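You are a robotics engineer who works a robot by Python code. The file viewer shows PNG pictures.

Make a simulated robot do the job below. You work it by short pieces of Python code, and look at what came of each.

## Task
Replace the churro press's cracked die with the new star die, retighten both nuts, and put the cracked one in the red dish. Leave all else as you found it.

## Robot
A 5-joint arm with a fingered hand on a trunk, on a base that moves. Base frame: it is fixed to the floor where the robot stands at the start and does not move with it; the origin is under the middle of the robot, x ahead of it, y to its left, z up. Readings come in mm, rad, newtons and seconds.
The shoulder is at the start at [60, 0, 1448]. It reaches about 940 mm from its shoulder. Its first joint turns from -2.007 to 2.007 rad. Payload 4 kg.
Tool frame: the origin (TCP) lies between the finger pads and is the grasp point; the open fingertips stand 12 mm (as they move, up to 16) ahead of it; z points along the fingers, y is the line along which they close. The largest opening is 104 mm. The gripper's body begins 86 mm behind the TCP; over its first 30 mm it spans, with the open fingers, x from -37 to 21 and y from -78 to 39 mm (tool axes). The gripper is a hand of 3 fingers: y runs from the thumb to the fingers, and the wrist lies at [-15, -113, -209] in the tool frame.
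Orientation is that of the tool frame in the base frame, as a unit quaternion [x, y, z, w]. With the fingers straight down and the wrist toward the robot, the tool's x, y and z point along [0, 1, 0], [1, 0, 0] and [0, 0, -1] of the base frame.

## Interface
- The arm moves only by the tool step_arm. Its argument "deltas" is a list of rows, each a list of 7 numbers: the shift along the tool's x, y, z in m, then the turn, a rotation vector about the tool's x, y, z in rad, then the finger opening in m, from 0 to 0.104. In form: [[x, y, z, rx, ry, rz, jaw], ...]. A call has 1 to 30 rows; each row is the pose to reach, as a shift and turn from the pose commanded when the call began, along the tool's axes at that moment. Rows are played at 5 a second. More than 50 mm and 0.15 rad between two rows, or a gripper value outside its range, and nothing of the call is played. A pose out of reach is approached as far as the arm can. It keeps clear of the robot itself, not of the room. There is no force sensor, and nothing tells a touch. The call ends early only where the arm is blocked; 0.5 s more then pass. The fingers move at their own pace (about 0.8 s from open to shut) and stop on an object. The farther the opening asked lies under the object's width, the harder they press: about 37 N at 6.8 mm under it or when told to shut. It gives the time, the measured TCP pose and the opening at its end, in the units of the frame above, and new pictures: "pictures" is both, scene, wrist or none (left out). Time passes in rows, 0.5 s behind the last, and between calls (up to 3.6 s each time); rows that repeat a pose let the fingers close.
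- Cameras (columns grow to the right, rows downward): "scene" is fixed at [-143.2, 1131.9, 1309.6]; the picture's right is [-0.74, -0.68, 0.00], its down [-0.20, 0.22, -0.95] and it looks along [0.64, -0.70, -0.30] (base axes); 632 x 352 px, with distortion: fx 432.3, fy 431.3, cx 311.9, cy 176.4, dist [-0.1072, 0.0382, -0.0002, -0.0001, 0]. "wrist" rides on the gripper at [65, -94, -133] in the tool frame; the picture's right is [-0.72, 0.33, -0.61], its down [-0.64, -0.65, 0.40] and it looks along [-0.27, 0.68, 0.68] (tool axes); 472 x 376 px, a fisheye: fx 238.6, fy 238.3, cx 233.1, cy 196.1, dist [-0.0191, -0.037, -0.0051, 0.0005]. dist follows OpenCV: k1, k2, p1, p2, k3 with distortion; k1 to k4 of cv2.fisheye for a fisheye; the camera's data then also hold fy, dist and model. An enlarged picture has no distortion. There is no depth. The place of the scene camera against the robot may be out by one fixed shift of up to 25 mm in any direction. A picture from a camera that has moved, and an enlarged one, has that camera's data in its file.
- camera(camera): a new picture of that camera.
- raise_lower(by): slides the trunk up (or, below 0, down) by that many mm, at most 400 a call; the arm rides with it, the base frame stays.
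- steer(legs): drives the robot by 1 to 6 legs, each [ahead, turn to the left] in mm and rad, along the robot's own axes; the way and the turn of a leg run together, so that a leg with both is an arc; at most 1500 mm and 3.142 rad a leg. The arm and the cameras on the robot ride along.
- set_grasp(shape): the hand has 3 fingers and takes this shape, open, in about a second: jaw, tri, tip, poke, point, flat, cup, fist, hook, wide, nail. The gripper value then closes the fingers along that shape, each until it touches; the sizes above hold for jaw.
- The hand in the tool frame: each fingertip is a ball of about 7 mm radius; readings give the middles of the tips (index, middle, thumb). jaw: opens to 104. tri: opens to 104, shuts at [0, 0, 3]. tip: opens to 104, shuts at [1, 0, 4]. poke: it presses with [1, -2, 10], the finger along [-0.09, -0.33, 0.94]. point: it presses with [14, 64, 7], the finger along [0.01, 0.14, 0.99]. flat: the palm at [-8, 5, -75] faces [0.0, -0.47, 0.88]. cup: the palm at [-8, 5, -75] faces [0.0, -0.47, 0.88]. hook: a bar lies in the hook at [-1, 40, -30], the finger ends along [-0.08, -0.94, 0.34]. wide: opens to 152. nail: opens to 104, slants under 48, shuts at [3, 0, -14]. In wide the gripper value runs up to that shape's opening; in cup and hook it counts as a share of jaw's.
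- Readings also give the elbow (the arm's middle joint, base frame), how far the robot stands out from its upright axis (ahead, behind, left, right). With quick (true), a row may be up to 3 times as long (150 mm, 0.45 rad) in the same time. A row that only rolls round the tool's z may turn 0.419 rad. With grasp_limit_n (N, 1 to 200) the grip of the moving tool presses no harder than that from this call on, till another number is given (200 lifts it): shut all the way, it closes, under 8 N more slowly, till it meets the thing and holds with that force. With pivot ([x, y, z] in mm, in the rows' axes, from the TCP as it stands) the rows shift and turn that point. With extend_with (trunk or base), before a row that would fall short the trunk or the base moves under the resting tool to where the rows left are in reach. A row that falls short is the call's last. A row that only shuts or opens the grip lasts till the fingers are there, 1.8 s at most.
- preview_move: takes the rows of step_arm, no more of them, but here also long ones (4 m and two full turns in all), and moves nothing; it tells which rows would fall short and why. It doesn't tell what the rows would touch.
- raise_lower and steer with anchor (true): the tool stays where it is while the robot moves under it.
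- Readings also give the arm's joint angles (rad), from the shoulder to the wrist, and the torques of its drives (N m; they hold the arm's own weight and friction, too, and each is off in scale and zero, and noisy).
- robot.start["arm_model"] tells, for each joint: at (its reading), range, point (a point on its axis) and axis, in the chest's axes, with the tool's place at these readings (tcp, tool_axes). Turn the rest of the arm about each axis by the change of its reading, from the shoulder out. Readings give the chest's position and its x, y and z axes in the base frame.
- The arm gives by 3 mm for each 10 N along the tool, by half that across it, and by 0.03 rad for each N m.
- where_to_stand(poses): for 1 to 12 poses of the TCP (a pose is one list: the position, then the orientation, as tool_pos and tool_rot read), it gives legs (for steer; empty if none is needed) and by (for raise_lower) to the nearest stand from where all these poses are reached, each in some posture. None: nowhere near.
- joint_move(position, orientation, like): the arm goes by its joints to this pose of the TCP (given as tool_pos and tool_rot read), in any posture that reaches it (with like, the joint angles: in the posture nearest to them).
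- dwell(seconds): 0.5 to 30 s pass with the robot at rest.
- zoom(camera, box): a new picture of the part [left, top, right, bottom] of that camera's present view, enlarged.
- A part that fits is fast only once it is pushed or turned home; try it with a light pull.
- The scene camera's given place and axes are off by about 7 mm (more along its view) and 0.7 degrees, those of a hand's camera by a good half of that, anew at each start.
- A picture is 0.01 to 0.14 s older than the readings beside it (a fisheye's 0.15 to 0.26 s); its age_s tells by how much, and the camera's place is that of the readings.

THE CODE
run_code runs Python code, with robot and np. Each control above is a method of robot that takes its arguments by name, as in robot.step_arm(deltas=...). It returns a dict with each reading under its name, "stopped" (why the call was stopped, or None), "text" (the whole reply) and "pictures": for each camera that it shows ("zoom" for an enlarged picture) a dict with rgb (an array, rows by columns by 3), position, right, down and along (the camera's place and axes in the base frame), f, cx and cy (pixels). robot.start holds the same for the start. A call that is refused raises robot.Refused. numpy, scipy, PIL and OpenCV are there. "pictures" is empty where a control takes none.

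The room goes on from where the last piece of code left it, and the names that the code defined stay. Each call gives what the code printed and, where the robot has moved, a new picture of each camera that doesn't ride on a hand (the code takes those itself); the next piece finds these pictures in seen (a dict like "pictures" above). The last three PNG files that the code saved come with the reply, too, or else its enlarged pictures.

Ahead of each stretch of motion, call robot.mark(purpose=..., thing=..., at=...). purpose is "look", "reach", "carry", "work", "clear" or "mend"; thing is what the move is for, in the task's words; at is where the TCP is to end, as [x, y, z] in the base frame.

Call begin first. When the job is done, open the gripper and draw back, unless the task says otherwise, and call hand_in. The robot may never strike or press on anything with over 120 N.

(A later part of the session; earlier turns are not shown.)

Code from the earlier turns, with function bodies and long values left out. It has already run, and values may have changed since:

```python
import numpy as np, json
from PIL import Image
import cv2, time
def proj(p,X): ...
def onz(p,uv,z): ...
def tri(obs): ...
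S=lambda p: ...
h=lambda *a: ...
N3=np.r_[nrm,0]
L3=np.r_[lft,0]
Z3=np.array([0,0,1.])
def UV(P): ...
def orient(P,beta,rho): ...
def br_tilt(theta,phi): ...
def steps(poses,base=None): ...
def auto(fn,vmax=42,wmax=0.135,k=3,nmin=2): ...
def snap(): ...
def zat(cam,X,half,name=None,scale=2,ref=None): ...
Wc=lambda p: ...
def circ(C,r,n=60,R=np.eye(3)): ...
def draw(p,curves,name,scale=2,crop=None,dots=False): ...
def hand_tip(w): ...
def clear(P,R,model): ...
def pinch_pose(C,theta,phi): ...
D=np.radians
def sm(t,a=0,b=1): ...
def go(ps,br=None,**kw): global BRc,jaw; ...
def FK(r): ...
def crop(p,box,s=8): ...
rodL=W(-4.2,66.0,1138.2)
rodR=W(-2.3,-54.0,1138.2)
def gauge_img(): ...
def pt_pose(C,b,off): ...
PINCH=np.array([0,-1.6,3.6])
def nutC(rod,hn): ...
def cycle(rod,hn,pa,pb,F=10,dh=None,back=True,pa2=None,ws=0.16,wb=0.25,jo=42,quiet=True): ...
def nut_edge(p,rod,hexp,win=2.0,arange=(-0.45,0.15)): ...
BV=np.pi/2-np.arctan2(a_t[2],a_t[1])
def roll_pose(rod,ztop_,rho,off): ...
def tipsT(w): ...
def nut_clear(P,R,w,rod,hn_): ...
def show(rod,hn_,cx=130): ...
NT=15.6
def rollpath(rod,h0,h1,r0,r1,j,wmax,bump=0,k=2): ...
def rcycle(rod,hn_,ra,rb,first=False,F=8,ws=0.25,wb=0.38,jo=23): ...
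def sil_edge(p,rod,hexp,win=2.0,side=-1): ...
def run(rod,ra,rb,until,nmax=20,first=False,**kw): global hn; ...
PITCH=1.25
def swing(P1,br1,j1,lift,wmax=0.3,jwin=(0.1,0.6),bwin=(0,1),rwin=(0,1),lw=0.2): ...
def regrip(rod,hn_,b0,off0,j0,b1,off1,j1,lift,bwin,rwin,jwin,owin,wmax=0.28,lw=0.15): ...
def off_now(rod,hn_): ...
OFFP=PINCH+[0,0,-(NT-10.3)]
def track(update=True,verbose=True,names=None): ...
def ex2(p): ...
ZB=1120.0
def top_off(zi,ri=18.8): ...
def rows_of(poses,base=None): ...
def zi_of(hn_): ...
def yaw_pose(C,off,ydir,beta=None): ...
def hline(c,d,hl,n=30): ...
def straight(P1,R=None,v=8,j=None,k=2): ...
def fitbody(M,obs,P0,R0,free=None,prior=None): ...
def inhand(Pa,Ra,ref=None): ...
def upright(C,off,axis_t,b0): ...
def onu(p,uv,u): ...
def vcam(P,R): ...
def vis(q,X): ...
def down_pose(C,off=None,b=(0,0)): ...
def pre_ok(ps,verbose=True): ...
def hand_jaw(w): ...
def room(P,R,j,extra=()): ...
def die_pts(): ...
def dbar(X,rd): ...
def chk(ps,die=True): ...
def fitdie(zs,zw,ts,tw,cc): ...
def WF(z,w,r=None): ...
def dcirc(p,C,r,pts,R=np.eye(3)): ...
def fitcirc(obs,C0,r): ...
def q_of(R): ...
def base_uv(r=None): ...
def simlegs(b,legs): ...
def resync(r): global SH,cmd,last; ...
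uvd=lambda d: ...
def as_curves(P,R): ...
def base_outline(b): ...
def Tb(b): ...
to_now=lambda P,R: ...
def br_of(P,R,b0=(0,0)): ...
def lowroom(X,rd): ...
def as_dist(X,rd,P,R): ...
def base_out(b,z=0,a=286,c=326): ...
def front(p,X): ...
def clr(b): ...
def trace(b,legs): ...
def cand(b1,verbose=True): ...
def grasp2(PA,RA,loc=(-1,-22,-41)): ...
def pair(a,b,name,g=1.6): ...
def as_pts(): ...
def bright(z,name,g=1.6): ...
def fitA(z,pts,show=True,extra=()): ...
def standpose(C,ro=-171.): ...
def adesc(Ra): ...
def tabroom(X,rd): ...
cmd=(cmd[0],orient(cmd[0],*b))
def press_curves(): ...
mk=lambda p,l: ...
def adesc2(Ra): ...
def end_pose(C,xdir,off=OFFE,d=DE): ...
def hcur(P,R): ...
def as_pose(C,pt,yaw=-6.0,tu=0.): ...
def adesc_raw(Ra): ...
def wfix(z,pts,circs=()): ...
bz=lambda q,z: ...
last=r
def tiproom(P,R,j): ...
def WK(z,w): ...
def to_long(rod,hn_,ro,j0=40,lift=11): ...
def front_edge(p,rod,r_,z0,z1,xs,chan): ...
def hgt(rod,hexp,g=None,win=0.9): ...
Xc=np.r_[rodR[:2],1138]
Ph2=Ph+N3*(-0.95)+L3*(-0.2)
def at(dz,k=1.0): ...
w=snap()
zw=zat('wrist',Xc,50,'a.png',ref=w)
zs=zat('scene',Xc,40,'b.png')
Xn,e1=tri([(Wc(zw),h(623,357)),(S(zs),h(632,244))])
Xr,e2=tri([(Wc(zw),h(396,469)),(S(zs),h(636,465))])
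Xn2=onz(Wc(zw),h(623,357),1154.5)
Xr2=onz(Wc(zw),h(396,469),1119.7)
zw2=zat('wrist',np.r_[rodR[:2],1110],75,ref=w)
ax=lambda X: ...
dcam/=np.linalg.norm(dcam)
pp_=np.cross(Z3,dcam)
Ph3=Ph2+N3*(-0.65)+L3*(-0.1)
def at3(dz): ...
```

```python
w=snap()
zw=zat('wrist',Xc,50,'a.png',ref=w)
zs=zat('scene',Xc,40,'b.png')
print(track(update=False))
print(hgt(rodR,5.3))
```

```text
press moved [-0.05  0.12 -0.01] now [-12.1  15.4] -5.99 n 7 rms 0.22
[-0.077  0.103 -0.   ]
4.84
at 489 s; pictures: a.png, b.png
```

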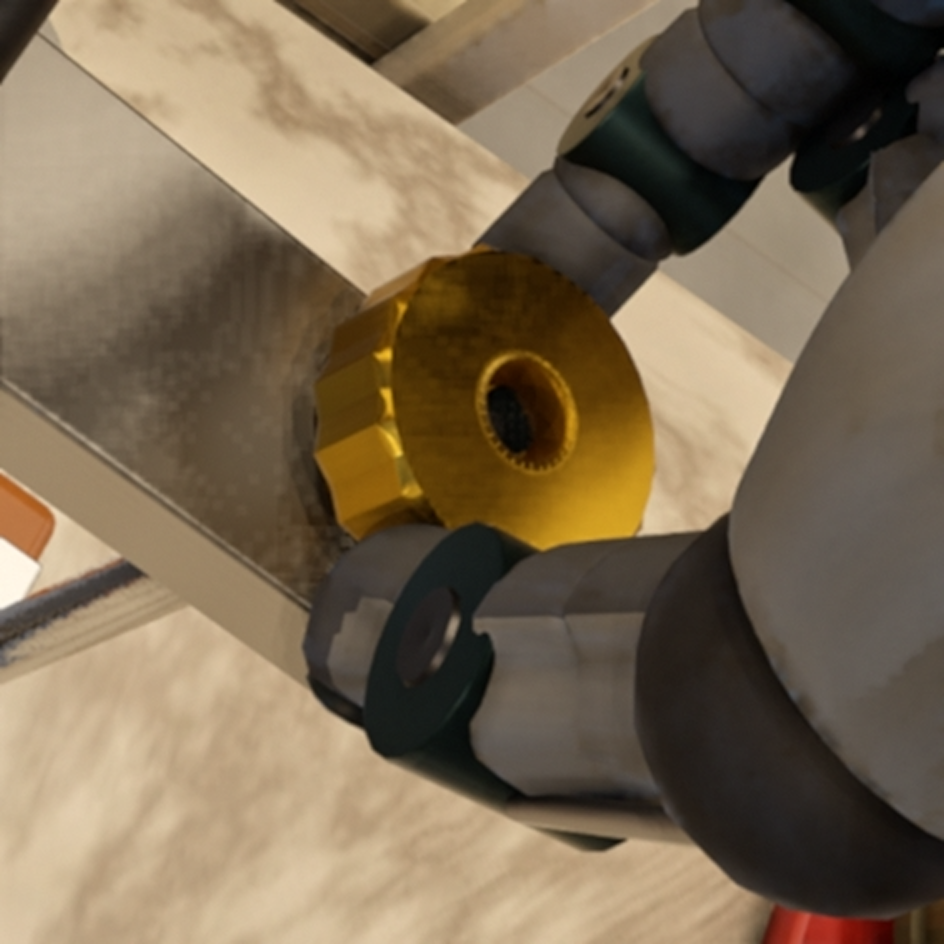

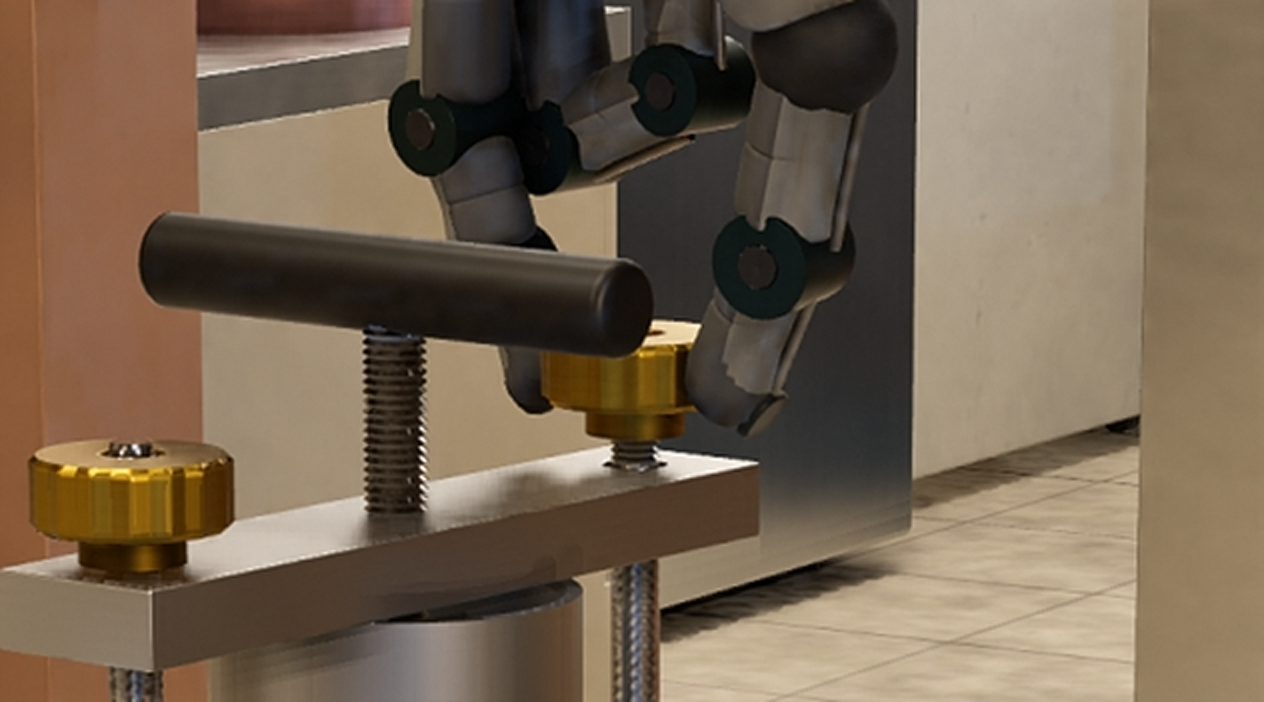

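```python
hn=5.0
ps=to_long(rodR,hn,-25)
print(len(ps))
for P,R,j in ps:
    print(UV(P).round(1),round(j,1),np.round(nut_clear(P,R,j,rodR,hn),1),np.round(clear(P,R,hand_tip(j)),0))
```

```text
8
[ -18.3  -44.8 1140.5] 40.0 4.2 [ 13.  43.  53. 175.]
[ -18.3  -44.8 1145.7] 40.0 4.3 [ 18.  44.  53. 176.]
[ -15.9  -44.9 1150.9] 39.9 6.0 [ 20.  41.  53. 170.]
[ -11.5  -44.6 1151.9] 33.6 4.5 [ 16.  36.  50. 161.]
[  -7.2  -43.3 1150.8] 23.5 1.3 [ 10.  30.  47. 146.]
[  -7.4  -41.3 1147.4] 23.0 1.2 [  7.  20.  42. 134.]
[  -7.5  -41.  1142.2] 23.0 1.3 [  3.  17.  41. 131.]
[  -7.6  -40.6 1139.7] 23.0 0.6 [  1.  15.  40. 129.]
at 489 s; pictures: none, as the robot has not moved
```

```python
robot.mark(purpose='work',thing='right nut',at=ps[-1][0].round(1).tolist())
r=go([(cmd[0],cmd[1],40)]+ps,(BV,D(-25)),quick=True)
if not r['stopped']:
    r,hp=rcycle(rodR,hn,-25,166,first=True)
    print(hp,r['width'],r['stopped'],FK(r)[0]-cmd[0])
```

```text
t 492.1 uvz [  -6.7  -38.5 1140.1] err uvz [0.9 2.1 0.3] [-0.001  0.003 -0.001] w 20.8 tq [  1.34 -18.4   -4.83   0.5   -0.11] tips [[1.0, 12.2, 2.6], [-8.3, -3.4, -50.0], [-0.5, -13.1, 1.0]]
4.336805555555555 11.8 None [-1.276  0.257  0.344]
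at 496 s; pictures: scene
```

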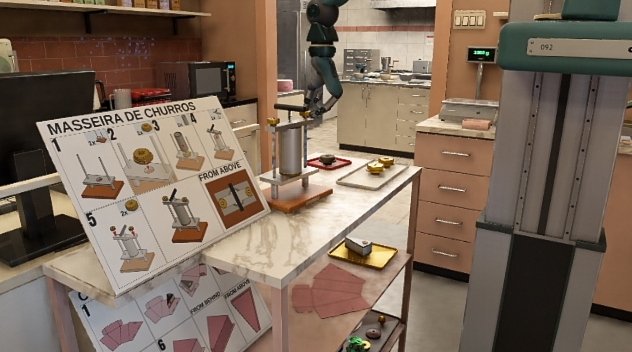

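```python
print(track(update=False))
g,J=show(rodR,hp,290)
print(hgt(rodR,hp,g))
```

```text
press moved [-0.07  0.15  0.  ] now [-12.1  15.5] -5.98 n 7 rms 0.25
[-0.1    0.133  0.   ]
4.18
at 496 s; pictures: b.png, a.png
```

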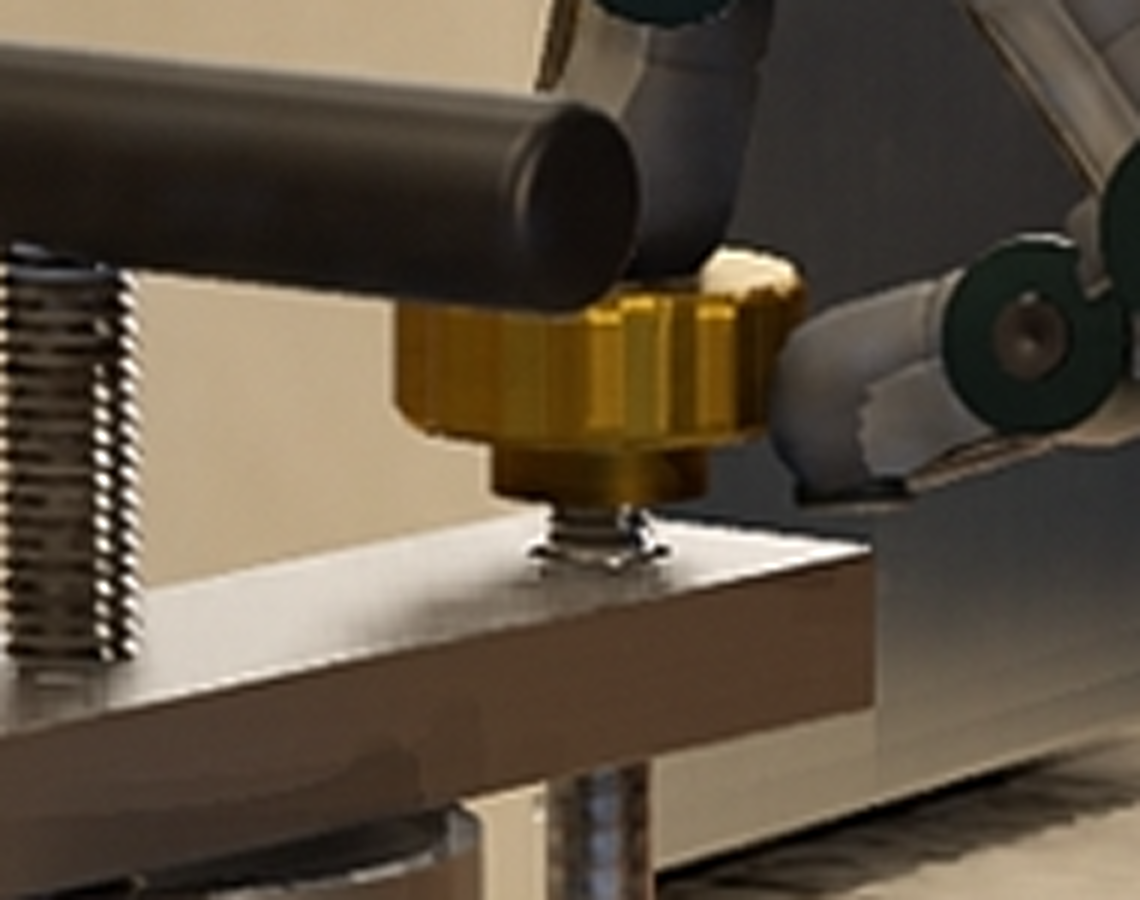

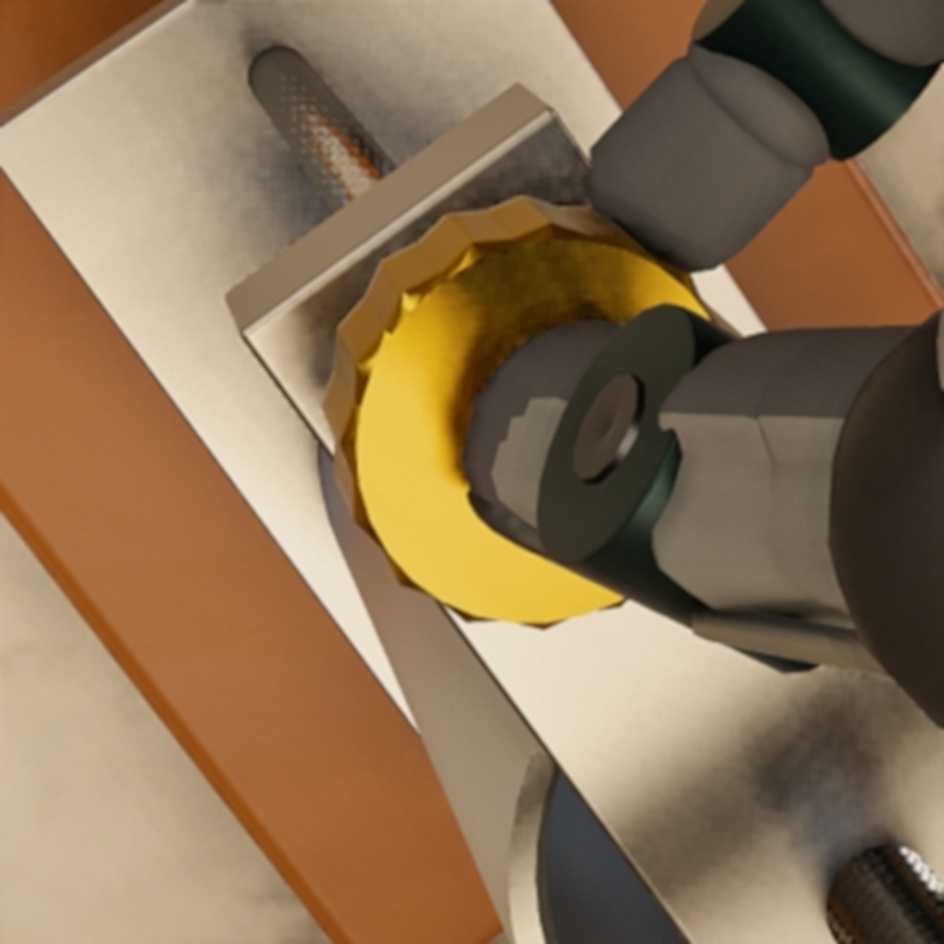

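```python
hn=4.25
run(rodR,-25,166,1.0,nmax=5)
print(hn)
```

```text
0 t 503.0 planned 3.59 seen 3.55 press [-0.06   0.093 -0.   ] w 12.6 err [-0.5  1.3  0.6]
1 t 510.3 planned 2.91 seen 3.23 press [-0.022  0.009  0.   ] w 16.0 err [-0.9  1.5  1.3]
2 t 517.9 planned 2.4 seen 2.66 press [-0.     0.003  0.   ] w 15.1 err [-0.4 -0.4  0.8]
3 t 524.8 planned 1.87 seen 2.33 press [-0.02  0.02 -0.  ] w 15.3 err [-1.3 -0.7  2.1]
check
2.33
at 525 s; pictures: scene, 786_zoom.png, 788_zoom.png, 789_zoom.png
```

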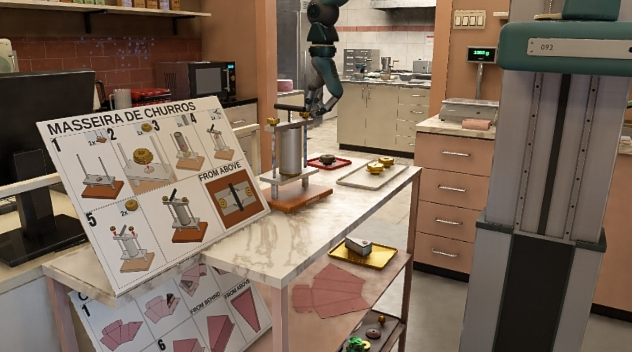

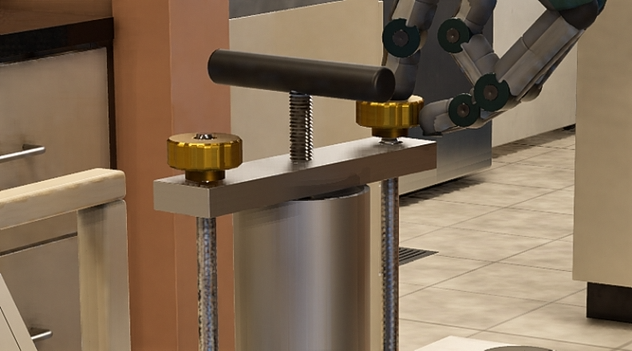

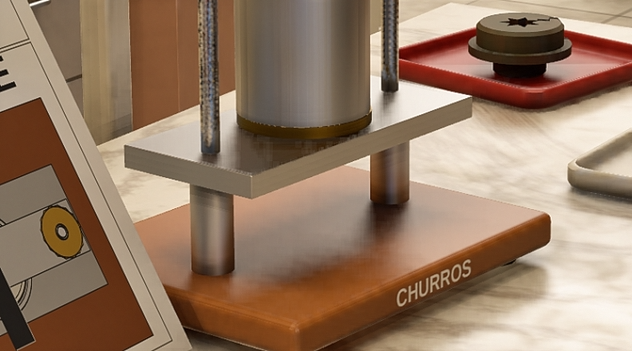

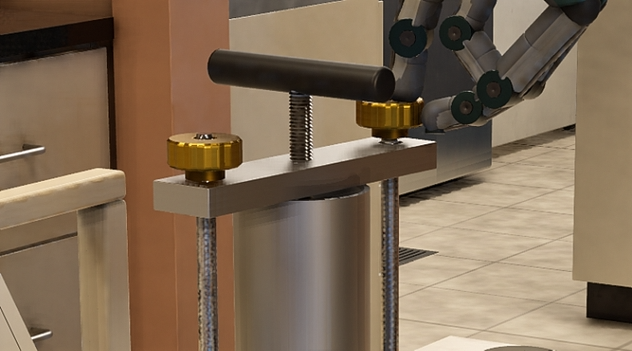

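```python
g,J=show(rodR,hn,290)
print(hgt(rodR,hn,g),hgt(rodL,0.5,g))
Image.fromarray(cv2.resize(g['rgb'],None,fx=2,fy=2,interpolation=cv2.INTER_CUBIC)).save('c.png')
```

```text
2.33 1.4
at 526 s; pictures: b.png, a.png, c.png
```

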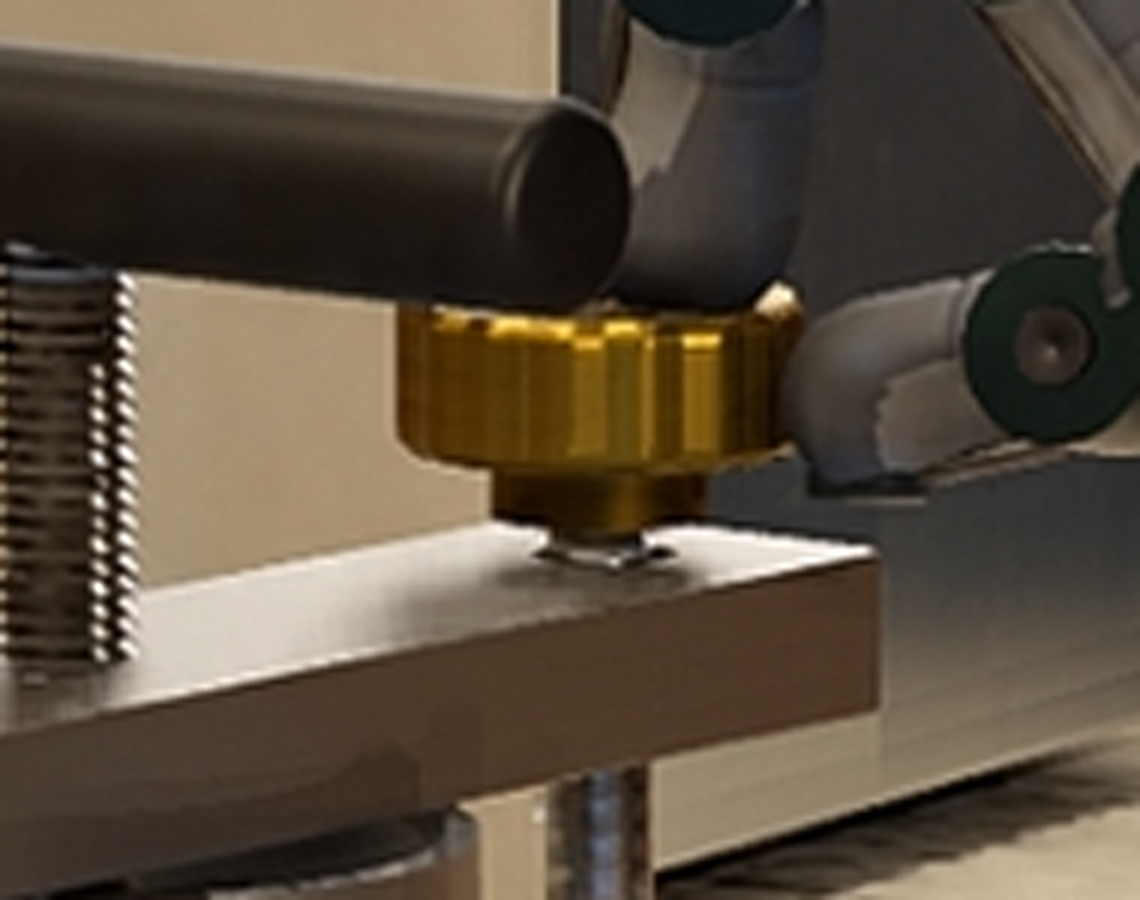

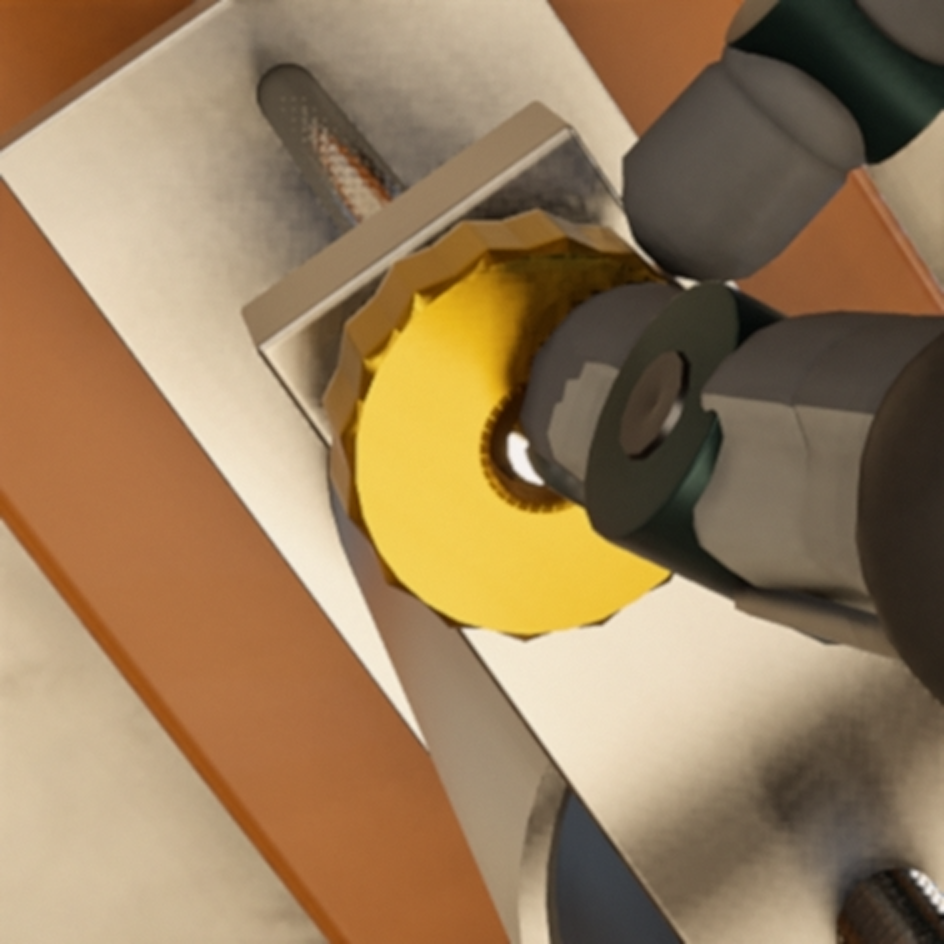

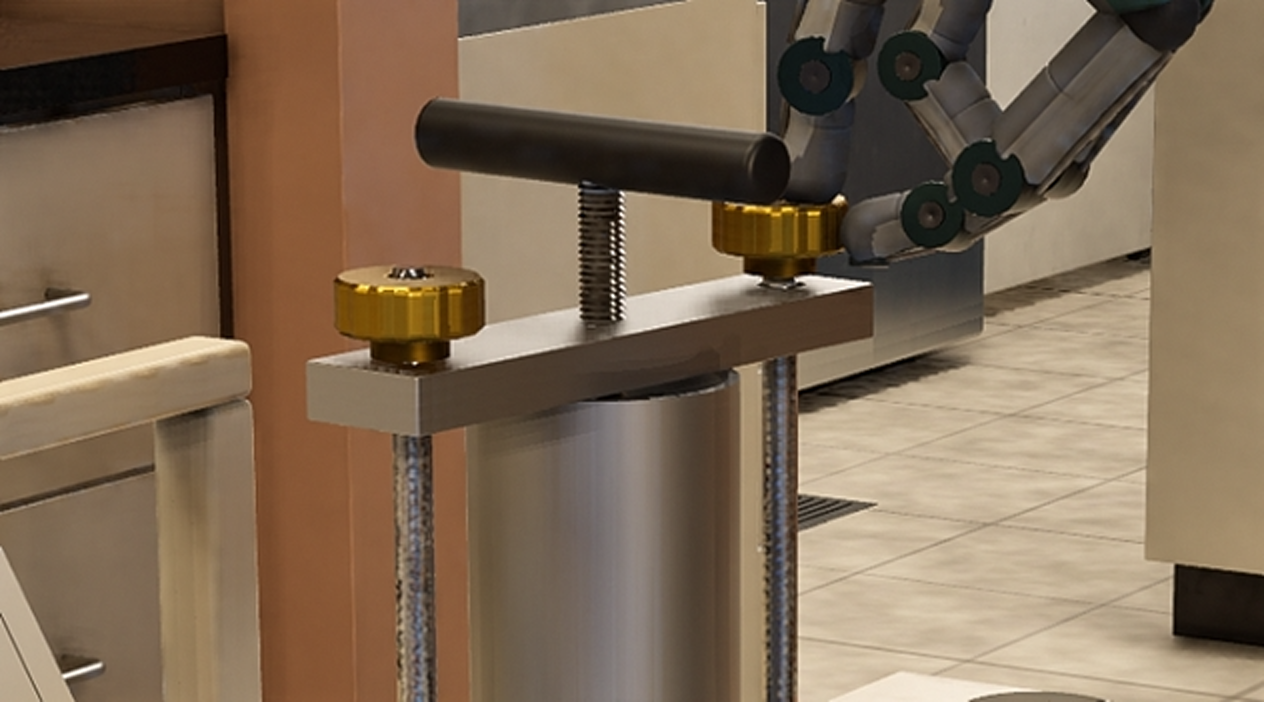

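```python
print(last['text'])
P,R=cmd
for nm,tp in zip(('index','middle','thumb'),last['fingertips']):
    X=FK(last)[0]+FK(last)[1]@np.array(tp);X2=P+R@np.array(tp)
    print(nm,'FK r',np.linalg.norm((X-rodR)[:2]).round(1),'z rel top',(X[2]-(ZB+NT+hn)).round(1),' cmd r',np.linalg.norm((X2-rodR)[:2]).round(1),(X2[2]-(ZB+NT+hn)).round(1))
g=gauge_img();Image.fromarray(crop(g,(130,90,320,240),6)).save('b.png')
print([hgt(rodL,x,g,0.6) for x in (0,0.3,0.6,0.9,1.2)])
```

```text
clock: 524.8
tool_pos: [594.5, 349.6, 1139.8]
tool_rot: [0.784, -0.533, 0.179, -0.262]
width: 15.3
shape: tip
fingertips: [[0.9, 9.2, 2.0], [-9.0, -3.5, -54.3], [-0.1, -9.2, 0.5]]
joint angles: [1.642, 0.848, 0.0, 1.684, 0.0, 0.609, 2.897]
joint torques: [0.08, -14.07, -1.0, -3.95, -0.02, -0.14, -0.1]
elbow: [327.1, 320.5, 1643.4]
joints allow a turn about the tool's z of: [0.0, 0.0]
trunk travel left (down, up): [-960.0, 30.0]
robot x, y, heading: [64.1, 229.7, 1.773]
stands out: [286.0, 286.0, 326.0, 569.0]
chest position: [60.9, 224.0, 1447.4]
chest axes: [[-0.2009, 0.9796, 0.0001], [-0.9796, -0.2009, -0.0006], [-0.0006, -0.0002, 1.0]]
index FK r 19.9 z rel top -5.6  cmd r 18.4 -7.7
middle FK r 44.6 z rel top 47.0  cmd r 43.2 44.9
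thumb FK r 6.1 z rel top 6.7  cmd r 4.6 4.6
[0.58, 0.58, 0.58, 1.48, 1.54]
at 528 s; pictures: b.png
```

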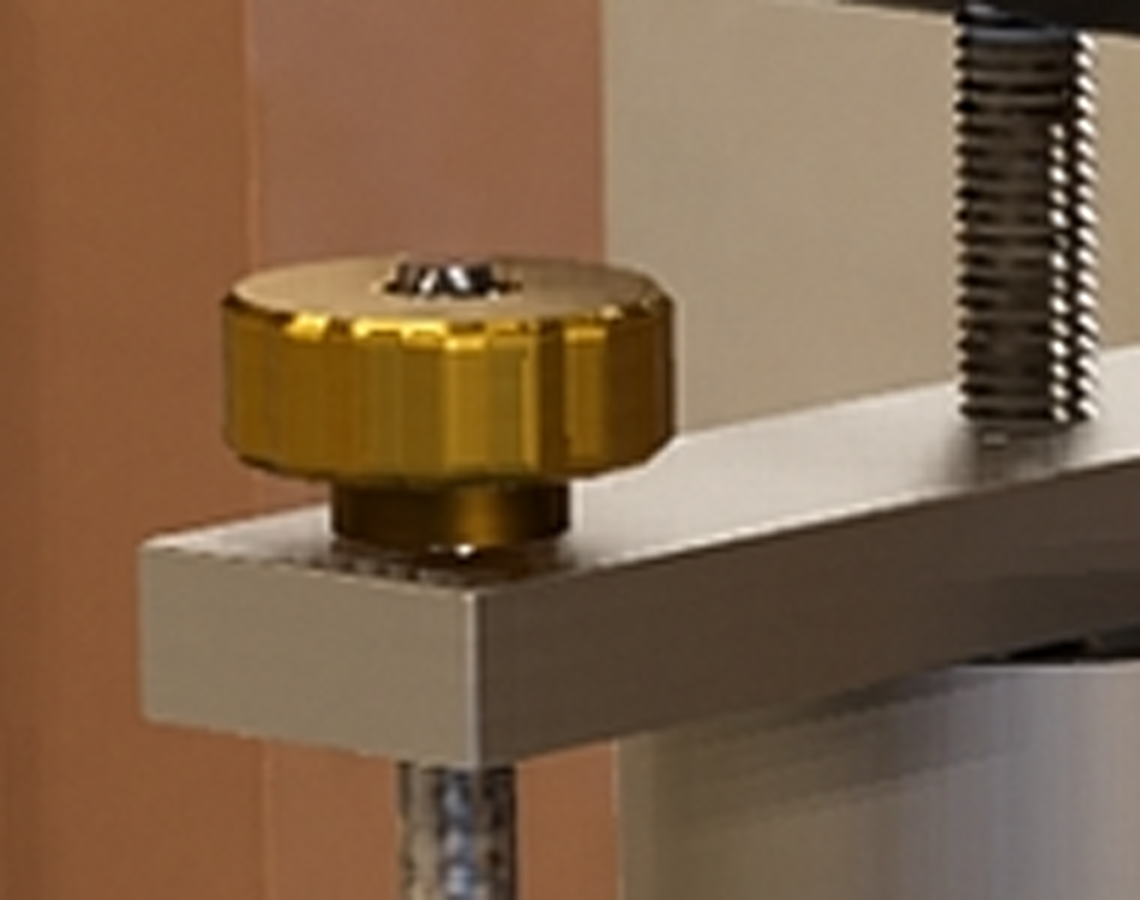

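```python
def rc_path(rod,hn_,ra,rb,rprev=None,ws=0.25,wb=0.38,jo=27,bump=3.2):
    rprev=rb if rprev is None else rprev
    dh=PITCH*(ra-rb)/360
    back=rollpath(rod,hn_,hn_,rprev,ra,jo,wb,bump=bump)
    back[-1]=(back[-1][0],back[-1][1],23);back[-2]=(back[-2][0],back[-2][1],23)
    P,R=roll_pose(rod,ZB+NT+hn_,D(ra),top_off(zi_of(hn_)))
    return [(cmd[0],cmd[1],jo)]+back+[(P,R,0)]+rollpath(rod,hn_,hn_+dh,ra,rb,0,ws),hn_+dh
ps,hp=rc_path(rodR,hn,-25,166)
print(len(ps))
for P,R,j in ps[:14]:
    print(UV(P).round(1),round(j,1),np.round(nut_clear(P,R,j,rodR,hn),1),np.round(clear(P,R,hand_tip(j)),1))
```

```text
27
[ -30.5  -46.1 1137.4] 27 2.1 [  2.9  41.4  46.3 185.4]
[ -29.8  -48.1 1138.8] 27 3.5 [  1.5  42.3  44.9 184.4]
[ -27.6  -52.  1140.8] 27 3.6 [  0.4  40.1  42.8 182. ]
[ -24.2  -54.8 1140.8] 27 3.6 [  3.7  38.2  40.5 181.1]
[ -19.9  -56.2 1140.8] 27 3.6 [  5.   37.1  39.2 182.3]
[ -15.5  -55.9 1140.8] 27 3.6 [  3.4  38.1  40.4 185.1]
[ -11.5  -54.1 1140.8] 27 3.6 [  0.3  40.   42.6 179.4]
[  -8.4  -50.9 1140.8] 27 3.6 [  3.   42.   44.7 171.6]
[  -6.6  -46.8 1140.6] 27 3.6 [  4.9  44.4  47.2 169.1]
[  -6.5  -42.4 1138.6] 23 2.1 [  2.2  26.6  45.5 140.2]
[  -7.   -40.2 1137.6] 23 1.1 [  0.2  15.1  39.9 128.3]
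[  -7.   -40.2 1137.6] 0 -7.0 [  2.6  15.2  39.6 128.3]
[  -6.6  -41.6 1137.6] 0 -7.0 [  2.6  22.3  42.5 135.6]
[  -6.3  -44.4 1137.6] 0 -7.0 [  2.6  35.3  46.  152.8]
at 528 s; pictures: none, as the robot has not moved
```

```python
def rc2(rod,ra,rb,rprev=None,F=8):
    global hn
    ps,hp=rc_path(rod,hn,ra,rb,rprev,jo=26.2,bump=3.4)
    r=go(ps,(BV,D(rb)),quick=True,grasp_limit_n=F,quiet=True)
    d=track(verbose=False);g=gauge_img();hs=hgt(rod,hp,g,0.55)
    print('t',r['clock'],'planned',round(hp,2),'seen',hs,'press',None if d is None else d.round(3),'w',r['width'],'err',(FK(r)[0]-cmd[0]).round(1),r['stopped'])
    return r,hp,hs,d,g
GR=[g]
for i in range(2):
    r,hp,hs,d,g=rc2(rodR,-25,166);GR.append(g)
    hn=0.5*(hp+hs)
    if r['stopped'] or d is None or abs(hs-hp)>0.3 or np.abs(d[:2]).max()>0.8: hn=hs;print('check');break
Image.fromarray(np.hstack([crop(x,(340,85,440,160),5) for x in GR])).save('b.png')
```

```text
t 537.5 planned 1.67 seen 1.96 press [ 0.05  -0.051  0.   ] w 12.1 err [-1.6 -1.9  0.5] None
t 544.9 planned 1.15 seen 1.42 press [-0.026  0.021 -0.   ] w 12.2 err [-0.1 -1.7  0.2] None
at 545 s; pictures: scene, b.png
```

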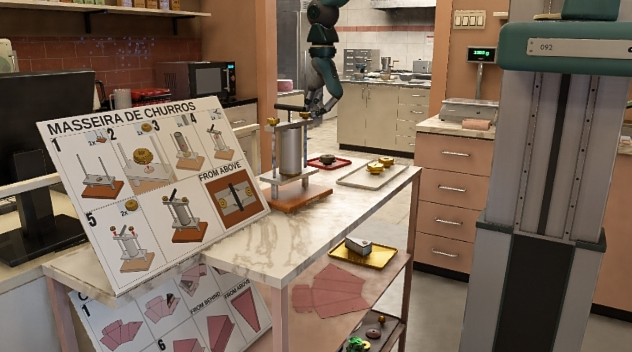

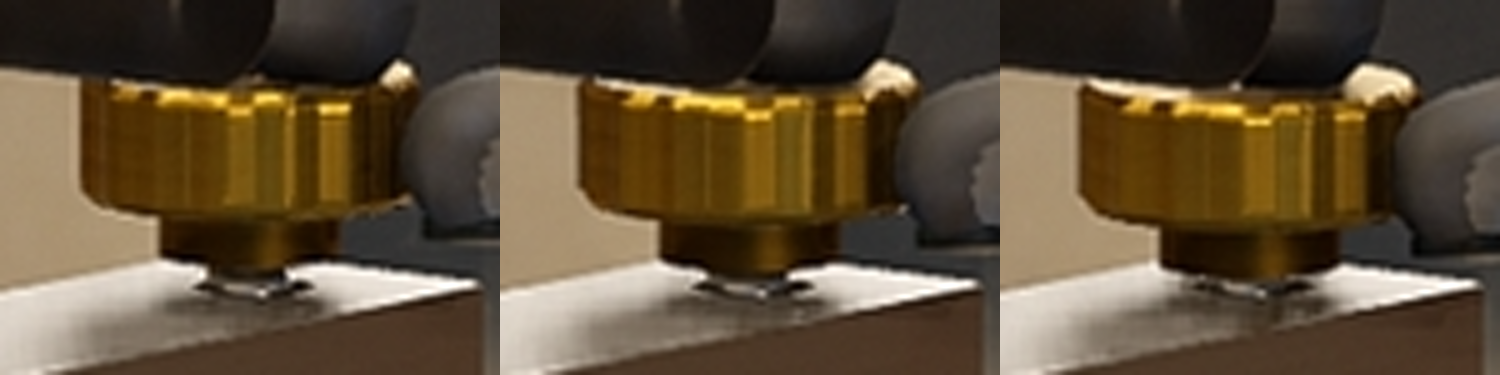

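```python
hn=1.42;GR=[GR[-1]]
for i in range(2):
    r,hp,hs,d,g=rc2(rodR,-25,166);GR.append(g)
    hn=hs
    if r['stopped'] or d is None or abs(hs-hp)>0.4 or np.abs(d[:2]).max()>0.8 or hs<0.85: print('check');break
Image.fromarray(np.hstack([crop(x,(340,85,440,160),5) for x in GR])).save('b.png')
```

```text
t 552.1 planned 0.76 seen 1.03 press [-0.044  0.048  0.001] w 8.3 err [-0.8 -1.3  1.7] None
t 563.6 planned 0.37 seen 0.5 press [-0.01  -0.002 -0.   ] w 12.7 err [-1.1 -1.2  1.7] None
check
at 564 s; pictures: scene, b.png
```

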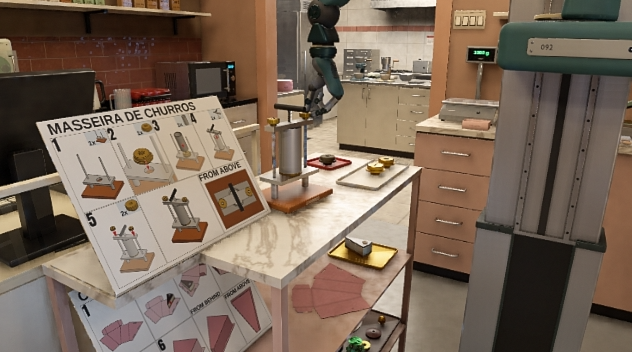

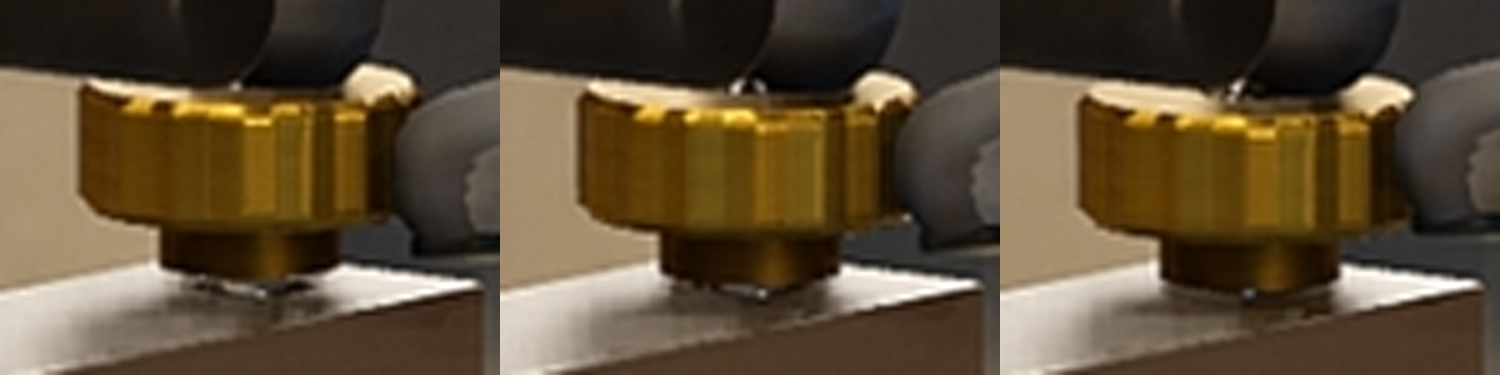

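```python
hn=0.5
print(PINCH,OFFP,NT,np.degrees(BV))
for thd in (5,2,0,-2):
    for ph in (21,15,0,-20,-35,-45):
        P,R=pinch_pose(nutC(rodR,hn)-[0,0,0.5],D(thd),D(ph));b=br_tilt(D(thd),D(ph))
        print(thd,ph,'psi',np.degrees(b[2]).round(1),'b',np.degrees(b[:2]).round(1),clear(P,R,hand_tip(42)),clear(P,R,hand_tip(24)))
```

```text
[ 0.  -1.6  3.6] [ 0.  -1.6 -1.7] 15.6 37.00160961932296
5 21 psi 28.2 b [ -0.3 -36.1] [  4.9   4.9  22.9 143.4] [  1.3   7.6  22.6 147.8]
5 15 psi 21.2 b [  2.2 -26.8] [  6.4  12.9  32.1 148.2] [  1.7  15.1  30.8 151.9]
5 0 psi -0.0 b [5. 0.] [  8.6  40.3  51.9 171.6] [  2.6  40.2  48.5 173.1]
5 -20 psi -27.1 b [ 0.1 34.6] [  6.1  30.5  39.7 183.9] [  2.   34.9  40.9 184.1]
5 -35 psi -40.2 b [-8.2 53.6] [  4.1  26.6  33.6 177.5] [  1.9  32.8  37.  179.7]
5 -45 psi -45.7 b [-15.   63.3] [  4.2  25.8  30.8 174.2] [  2.   32.5  34.9 177.2]
2 21 psi 26.4 b [ -3.  -33.9] [  6.3   7.5  24.5 145.5] [  2.4   9.9  24.1 149.7]
2 15 psi 19.8 b [ -0.6 -25.1] [  7.6  15.4  33.2 150.4] [  2.7  17.3  31.9 154. ]
2 0 psi -0.0 b [2. 0.] [  9.5  40.5  52.4 172.4] [  3.6  40.4  48.8 173.9]
2 -20 psi -25.4 b [-2.6 32.5] [  7.4  31.2  40.6 184.4] [  3.1  35.4  41.4 184.4]
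2 -35 psi -38.4 b [-10.6  51. ] [  5.5  27.2  34.4 178.1] [  2.9  33.1  37.5 180.2]
2 -45 psi -44.1 b [-17.2  60.6] [  5.1  26.2  31.6 174.6] [  3.   32.7  35.4 177.5]
0 21 psi 25.4 b [ -4.8 -32.5] [  6.9   9.2  25.4 146.9] [  3.1  11.5  25.  151.1]
0 15 psi 19.0 b [ -2.5 -24. ] [  7.8  17.   33.8 151.9] [  3.4  18.8  32.6 155.4]
0 0 psi -0.0 b [-0.  0.] [  9.   40.6  52.7 172.9] [  4.   40.6  49.1 174.4]
0 -20 psi -24.4 b [-4.4 31.2] [  7.   31.8  41.1 184.6] [  3.7  35.7  41.7 184.6]
0 -35 psi -37.3 b [-12.1  49.3] [  5.1  27.6  34.9 178.4] [  3.6  33.3  37.8 180.4]
0 -45 psi -43.2 b [-18.6  59. ] [  4.3  26.6  32.1 174.8] [  3.6  32.9  35.8 177.7]
-2 21 psi 24.5 b [ -6.6 -31.3] [  6.3  11.   26.3 148.4] [  2.8  13.   25.8 152.4]
-2 15 psi 18.2 b [ -4.4 -23. ] [  7.2  18.6  34.4 153.3] [  3.   20.2  33.1 156.7]
-2 0 psi -0.0 b [-2.  0.] [  8.4  40.9  52.9 173.5] [  3.4  40.8  49.3 175. ]
-2 -20 psi -23.5 b [-6.2 30. ] [  6.4  32.3  41.5 184.8] [  3.1  36.1  42.  184.7]
-2 -35 psi -36.3 b [-13.7  47.8] [  4.4  28.2  35.4 178.7] [  2.9  33.6  38.1 180.6]
-2 -45 psi -42.3 b [-20.1  57.3] [  3.5  27.   32.6 175. ] [  2.9  33.1  36.1 177.9]
at 564 s; pictures: none, as the robot has not moved
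```

```python
TH=D(0);LOW=0.5
def pp(rod,h_,ph,j,th=None):
    P,R=pinch_pose(nutC(rod,h_)-[0,0,LOW],TH if th is None else th,D(ph));return (P,R,j)
def offp(rod,h_,ph):
    P,R,_=pp(rod,h_,ph,0);return R.T@(np.array([rod[0],rod[1],ZB+NT+h_])-P)
best=[]
b1=br_tilt(TH,D(21))[:2]
for lift in (10,13):
  for bw in ((0.15,0.7),(0.3,0.8),(0.4,0.9)):
    for jw in ((0.2,0.6),(0.35,0.7),(0.5,0.8)):
      for ow in ((0.2,0.7),(0.35,0.85)):
        def fn(t):
            b=[BV+(b1[0]-BV)*sm(t,*bw),D(166)+(b1[1]-D(166))*np.clip(t/0.92,0,1)]
            o0=top_off(zi_of(hn));o=o0+(offp(rodR,hn,21)-o0)*sm(t,*ow)
            P,R=pt_pose([rodR[0],rodR[1],ZB+NT+hn+lift*min(sm(t,0,0.12),1-sm(t,0.85,1))],b,o)
            return P,R,26+(40-26)*sm(t,*jw)
        q=[fn(t) for t in np.linspace(0.06,1,40)]
        nc=min(nut_clear(P,R,j,rodR,hn) for P,R,j in q);cl=np.min([clear(P,R,hand_tip(j)) for P,R,j in q],0)
        best.append((min(nc,cl.min()),nc,cl,lift,bw,jw,ow))
best.sort(key=lambda x:-x[0])
for b in best[:8]: print(b)
```

```text
(3.8, 3.8, array([  3.8,   9.5,  25.3, 147.4]), 10, (0.4, 0.9), (0.2, 0.6), (0.35, 0.85))
(3.8, 3.8, array([  3.8,   9.5,  25.3, 147.4]), 10, (0.4, 0.9), (0.35, 0.7), (0.35, 0.85))
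(3.8, 3.8, array([  4.8,   9.5,  25.3, 147.4]), 13, (0.15, 0.7), (0.2, 0.6), (0.35, 0.85))
(3.8, 3.8, array([  4.8,   9.5,  25.3, 147.4]), 13, (0.15, 0.7), (0.35, 0.7), (0.35, 0.85))
(3.8, 3.8, array([  4.8,   9.5,  25.3, 147.4]), 13, (0.15, 0.7), (0.5, 0.8), (0.35, 0.85))
(3.8, 3.8, array([  4.8,   9.5,  25.3, 147.4]), 13, (0.3, 0.8), (0.2, 0.6), (0.35, 0.85))
(3.8, 3.8, array([  4.8,   9.5,  25.3, 147.4]), 13, (0.3, 0.8), (0.35, 0.7), (0.35, 0.85))
(3.8, 3.8, array([  4.8,   9.5,  25.3, 147.4]), 13, (0.4, 0.9), (0.2, 0.6), (0.35, 0.85))
at 564 s; pictures: none, as the robot has not moved
```

```python
lift,bw,jw,ow=12,(0.3,0.8),(0.35,0.7),(0.35,0.85)
def fn(t):
    b=[BV+(b1[0]-BV)*sm(t,*bw),D(166)+(b1[1]-D(166))*np.clip(t/0.92,0,1)]
    o0=top_off(zi_of(hn));o=o0+(offp(rodR,hn,21)-o0)*sm(t,*ow)
    P,R=pt_pose([rodR[0],rodR[1],ZB+NT+hn+lift*min(sm(t,0,0.12),1-sm(t,0.85,1))],b,o)
    return P,R,26+(40-26)*sm(t,*jw)
ps=auto(fn,9,0.3)
print(len(ps),steps(ps,cmd).max(0))
for P,R,j in ps: print(UV(P).round(1),round(j,1),nut_clear(P,R,j,rodR,hn),clear(P,R,hand_tip(j)))
if pre_ok(ps):
    robot.mark(purpose='work',thing='right nut',at=ps[-1][0].round(1).tolist())
    r=go([(cmd[0],cmd[1],26)]+ps+[pp(rodR,hn,21,20)],b1,quick=True,grasp_limit_n=12)
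```

```text
16 [6.075 0.28 ]
[ -31.3  -47.3 1138.2] 26.0 4.4 [  3.   43.   45.9 185.8]
[ -30.7  -49.  1143.6] 26.0 4.3 [  4.9  42.6  45.4 186.1]
[ -29.2  -51.8 1148.7] 26.0 4.3 [  6.6  41.7  44.9 185.4]
[ -26.7  -54.5 1148.7] 26.0 4.3 [  8.2  40.2  43.5 184.4]
[ -23.5  -56.4 1148.7] 26.0 4.3 [ 10.   38.7  41.7 184.4]
[ -20.   -57.2 1148.7] 26.2 4.3 [ 10.7  38.1  40.9 185.4]
[ -16.6  -56.1 1149. ] 28.4 4.9 [ 10.1  36.5  39.6 185.9]
[ -14.3  -53.4 1149.6] 31.9 6.0 [ 10.   34.9  38.8 186.1]
[ -13.3  -50.  1150. ] 35.6 7.6 [ 14.   33.7  38.3 186.6]
[ -13.5  -46.7 1149.8] 38.6 9.1 [ 18.7  34.2  40.1 188.5]
[ -14.6  -44.  1148.8] 40.0 6.3 [ 20.2  36.   44.4 183.4]
[ -15.9  -42.6 1147.3] 40.0 4.4 [ 17.1  40.8  50.  175.3]
[ -16.8  -42.3 1146.1] 40.0 4.4 [ 16.3  31.5  44.1 162.3]
[ -17.3  -42.4 1142.1] 40.0 4.0 [ 13.3  16.2  31.6 150.9]
[ -17.4  -42.4 1136.5] 40.0 3.8 [  8.6  10.9  26.6 148. ]
[ -17.4  -42.4 1133.7] 40.0 3.8 [  6.3   9.5  25.3 147.4]
t 568.7 uvz [ -17.   -41.2 1132.8] err uvz [ 0.4  1.2 -0.9] [ 0.001  0.003 -0.003] w 25.4 tq [  0.9  -16.45  -3.96  -0.75  -0.01] tips [[0.3, 18.2, 4.1], [-8.5, -3.6, -49.2], [0.3, -21.1, 3.8]]
at 569 s; pictures: scene
```

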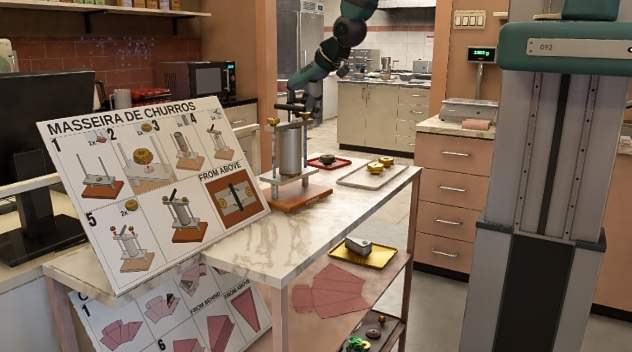

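```python
print(track(update=False))
g,J=show(rodR,hn,290);print(hgt(rodR,hn,g,0.55))
```

```text
press moved [0.   0.   0.01] now [-12.1  15.5] -5.98 n 7 rms 0.22
[-0.001  0.005  0.   ]
0.51
at 569 s; pictures: b.png, a.png
```

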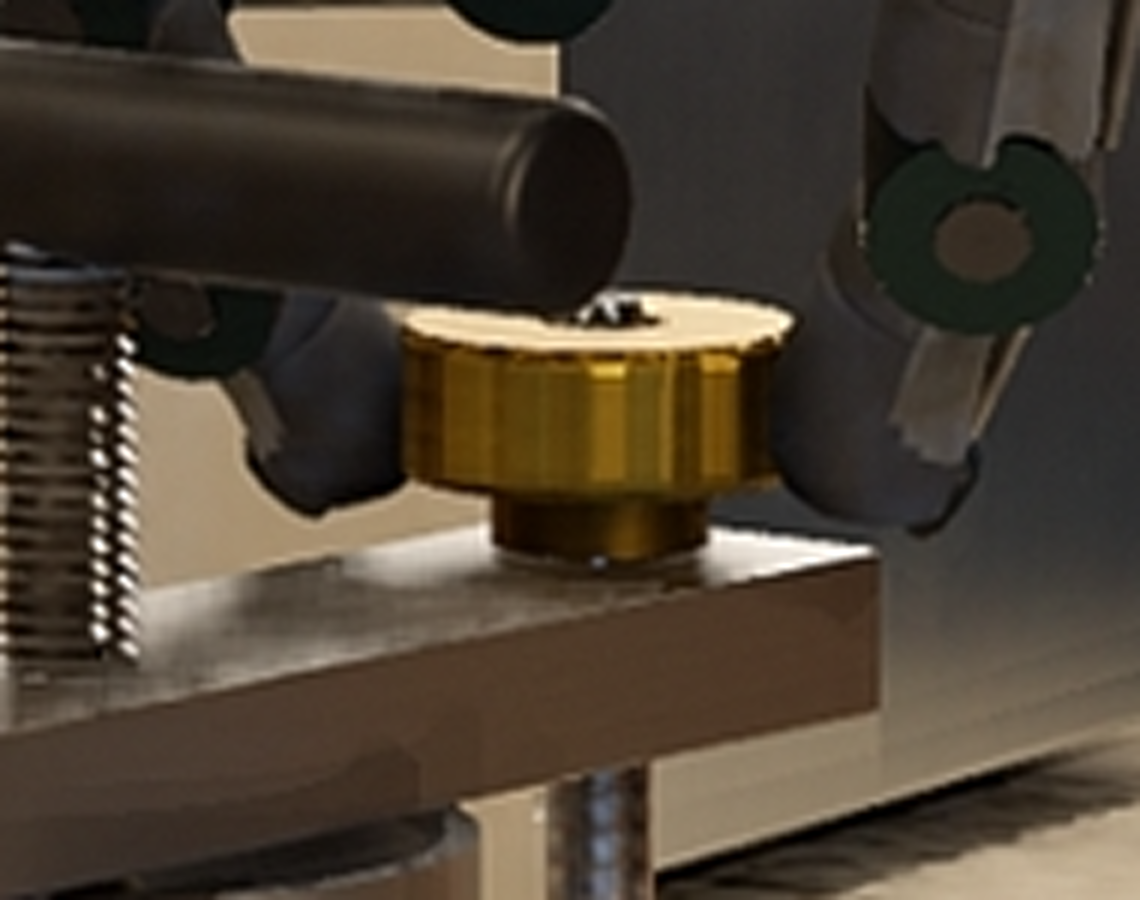

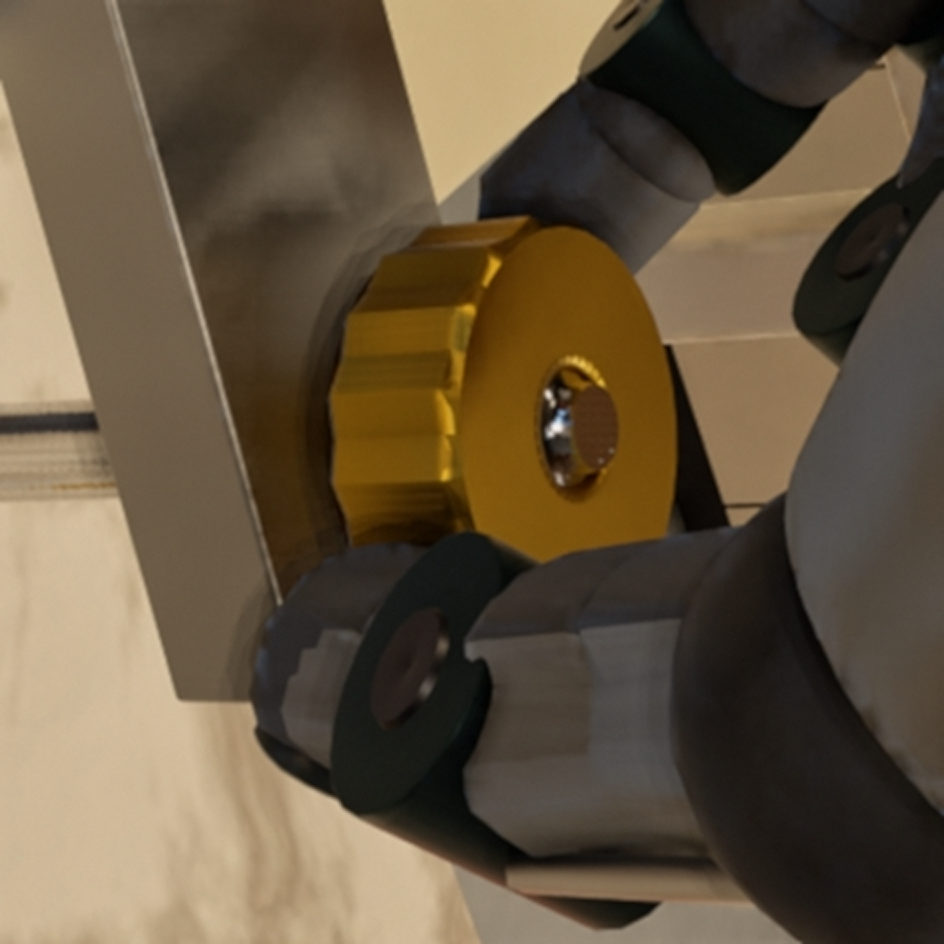

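```python
def ppath(rod,h0,h1,ph0,ph1,j,wmax,k=2):
    def fn(t): return pp(rod,h0+(h1-h0)*t,ph0+(ph1-ph0)*t,j)
    return auto(fn,40,wmax,k)
def bphi(ph): return br_tilt(TH,D(ph))[:2]
def unwrap(g,rod,h_):
    q=S(g);d=(q['position']-rod);d[2]=0;d/=np.linalg.norm(d);e=np.cross(Z3,d)
    aa=D(np.arange(-70,70.1,0.25));zz=ZB+h_+np.arange(16,3,-0.1)
    X=rod[None,None,:]*[1,1,0]+14.7*(np.cos(aa)[None,:,None]*d+np.sin(aa)[None,:,None]*e)+zz[:,None,None]*Z3
    uv=proj(q,X.reshape(-1,3)).reshape(len(zz),len(aa),2).astype(np.float32)
    return cv2.remap(g['rgb'],uv[...,0],uv[...,1],cv2.INTER_CUBIC)
LOG=[(g,J,hn)]
r=go(ppath(rodR,hn,hn-0.24,21,-45,20,0.16),bphi(-45),quick=True,grasp_limit_n=12)
```

```text
t 571.5 uvz [ -17.4  -45.7 1132.4] err uvz [ 2.   1.3 -0.2] [ 0.003  0.001 -0.   ] w 23.6 tq [  2.33 -14.06  -0.61  -0.28  -0.14] tips [[0.4, 16.8, 4.6], [-7.3, -3.1, -59.6], [1.5, -20.1, 3.0]]
at 572 s; pictures: scene
```

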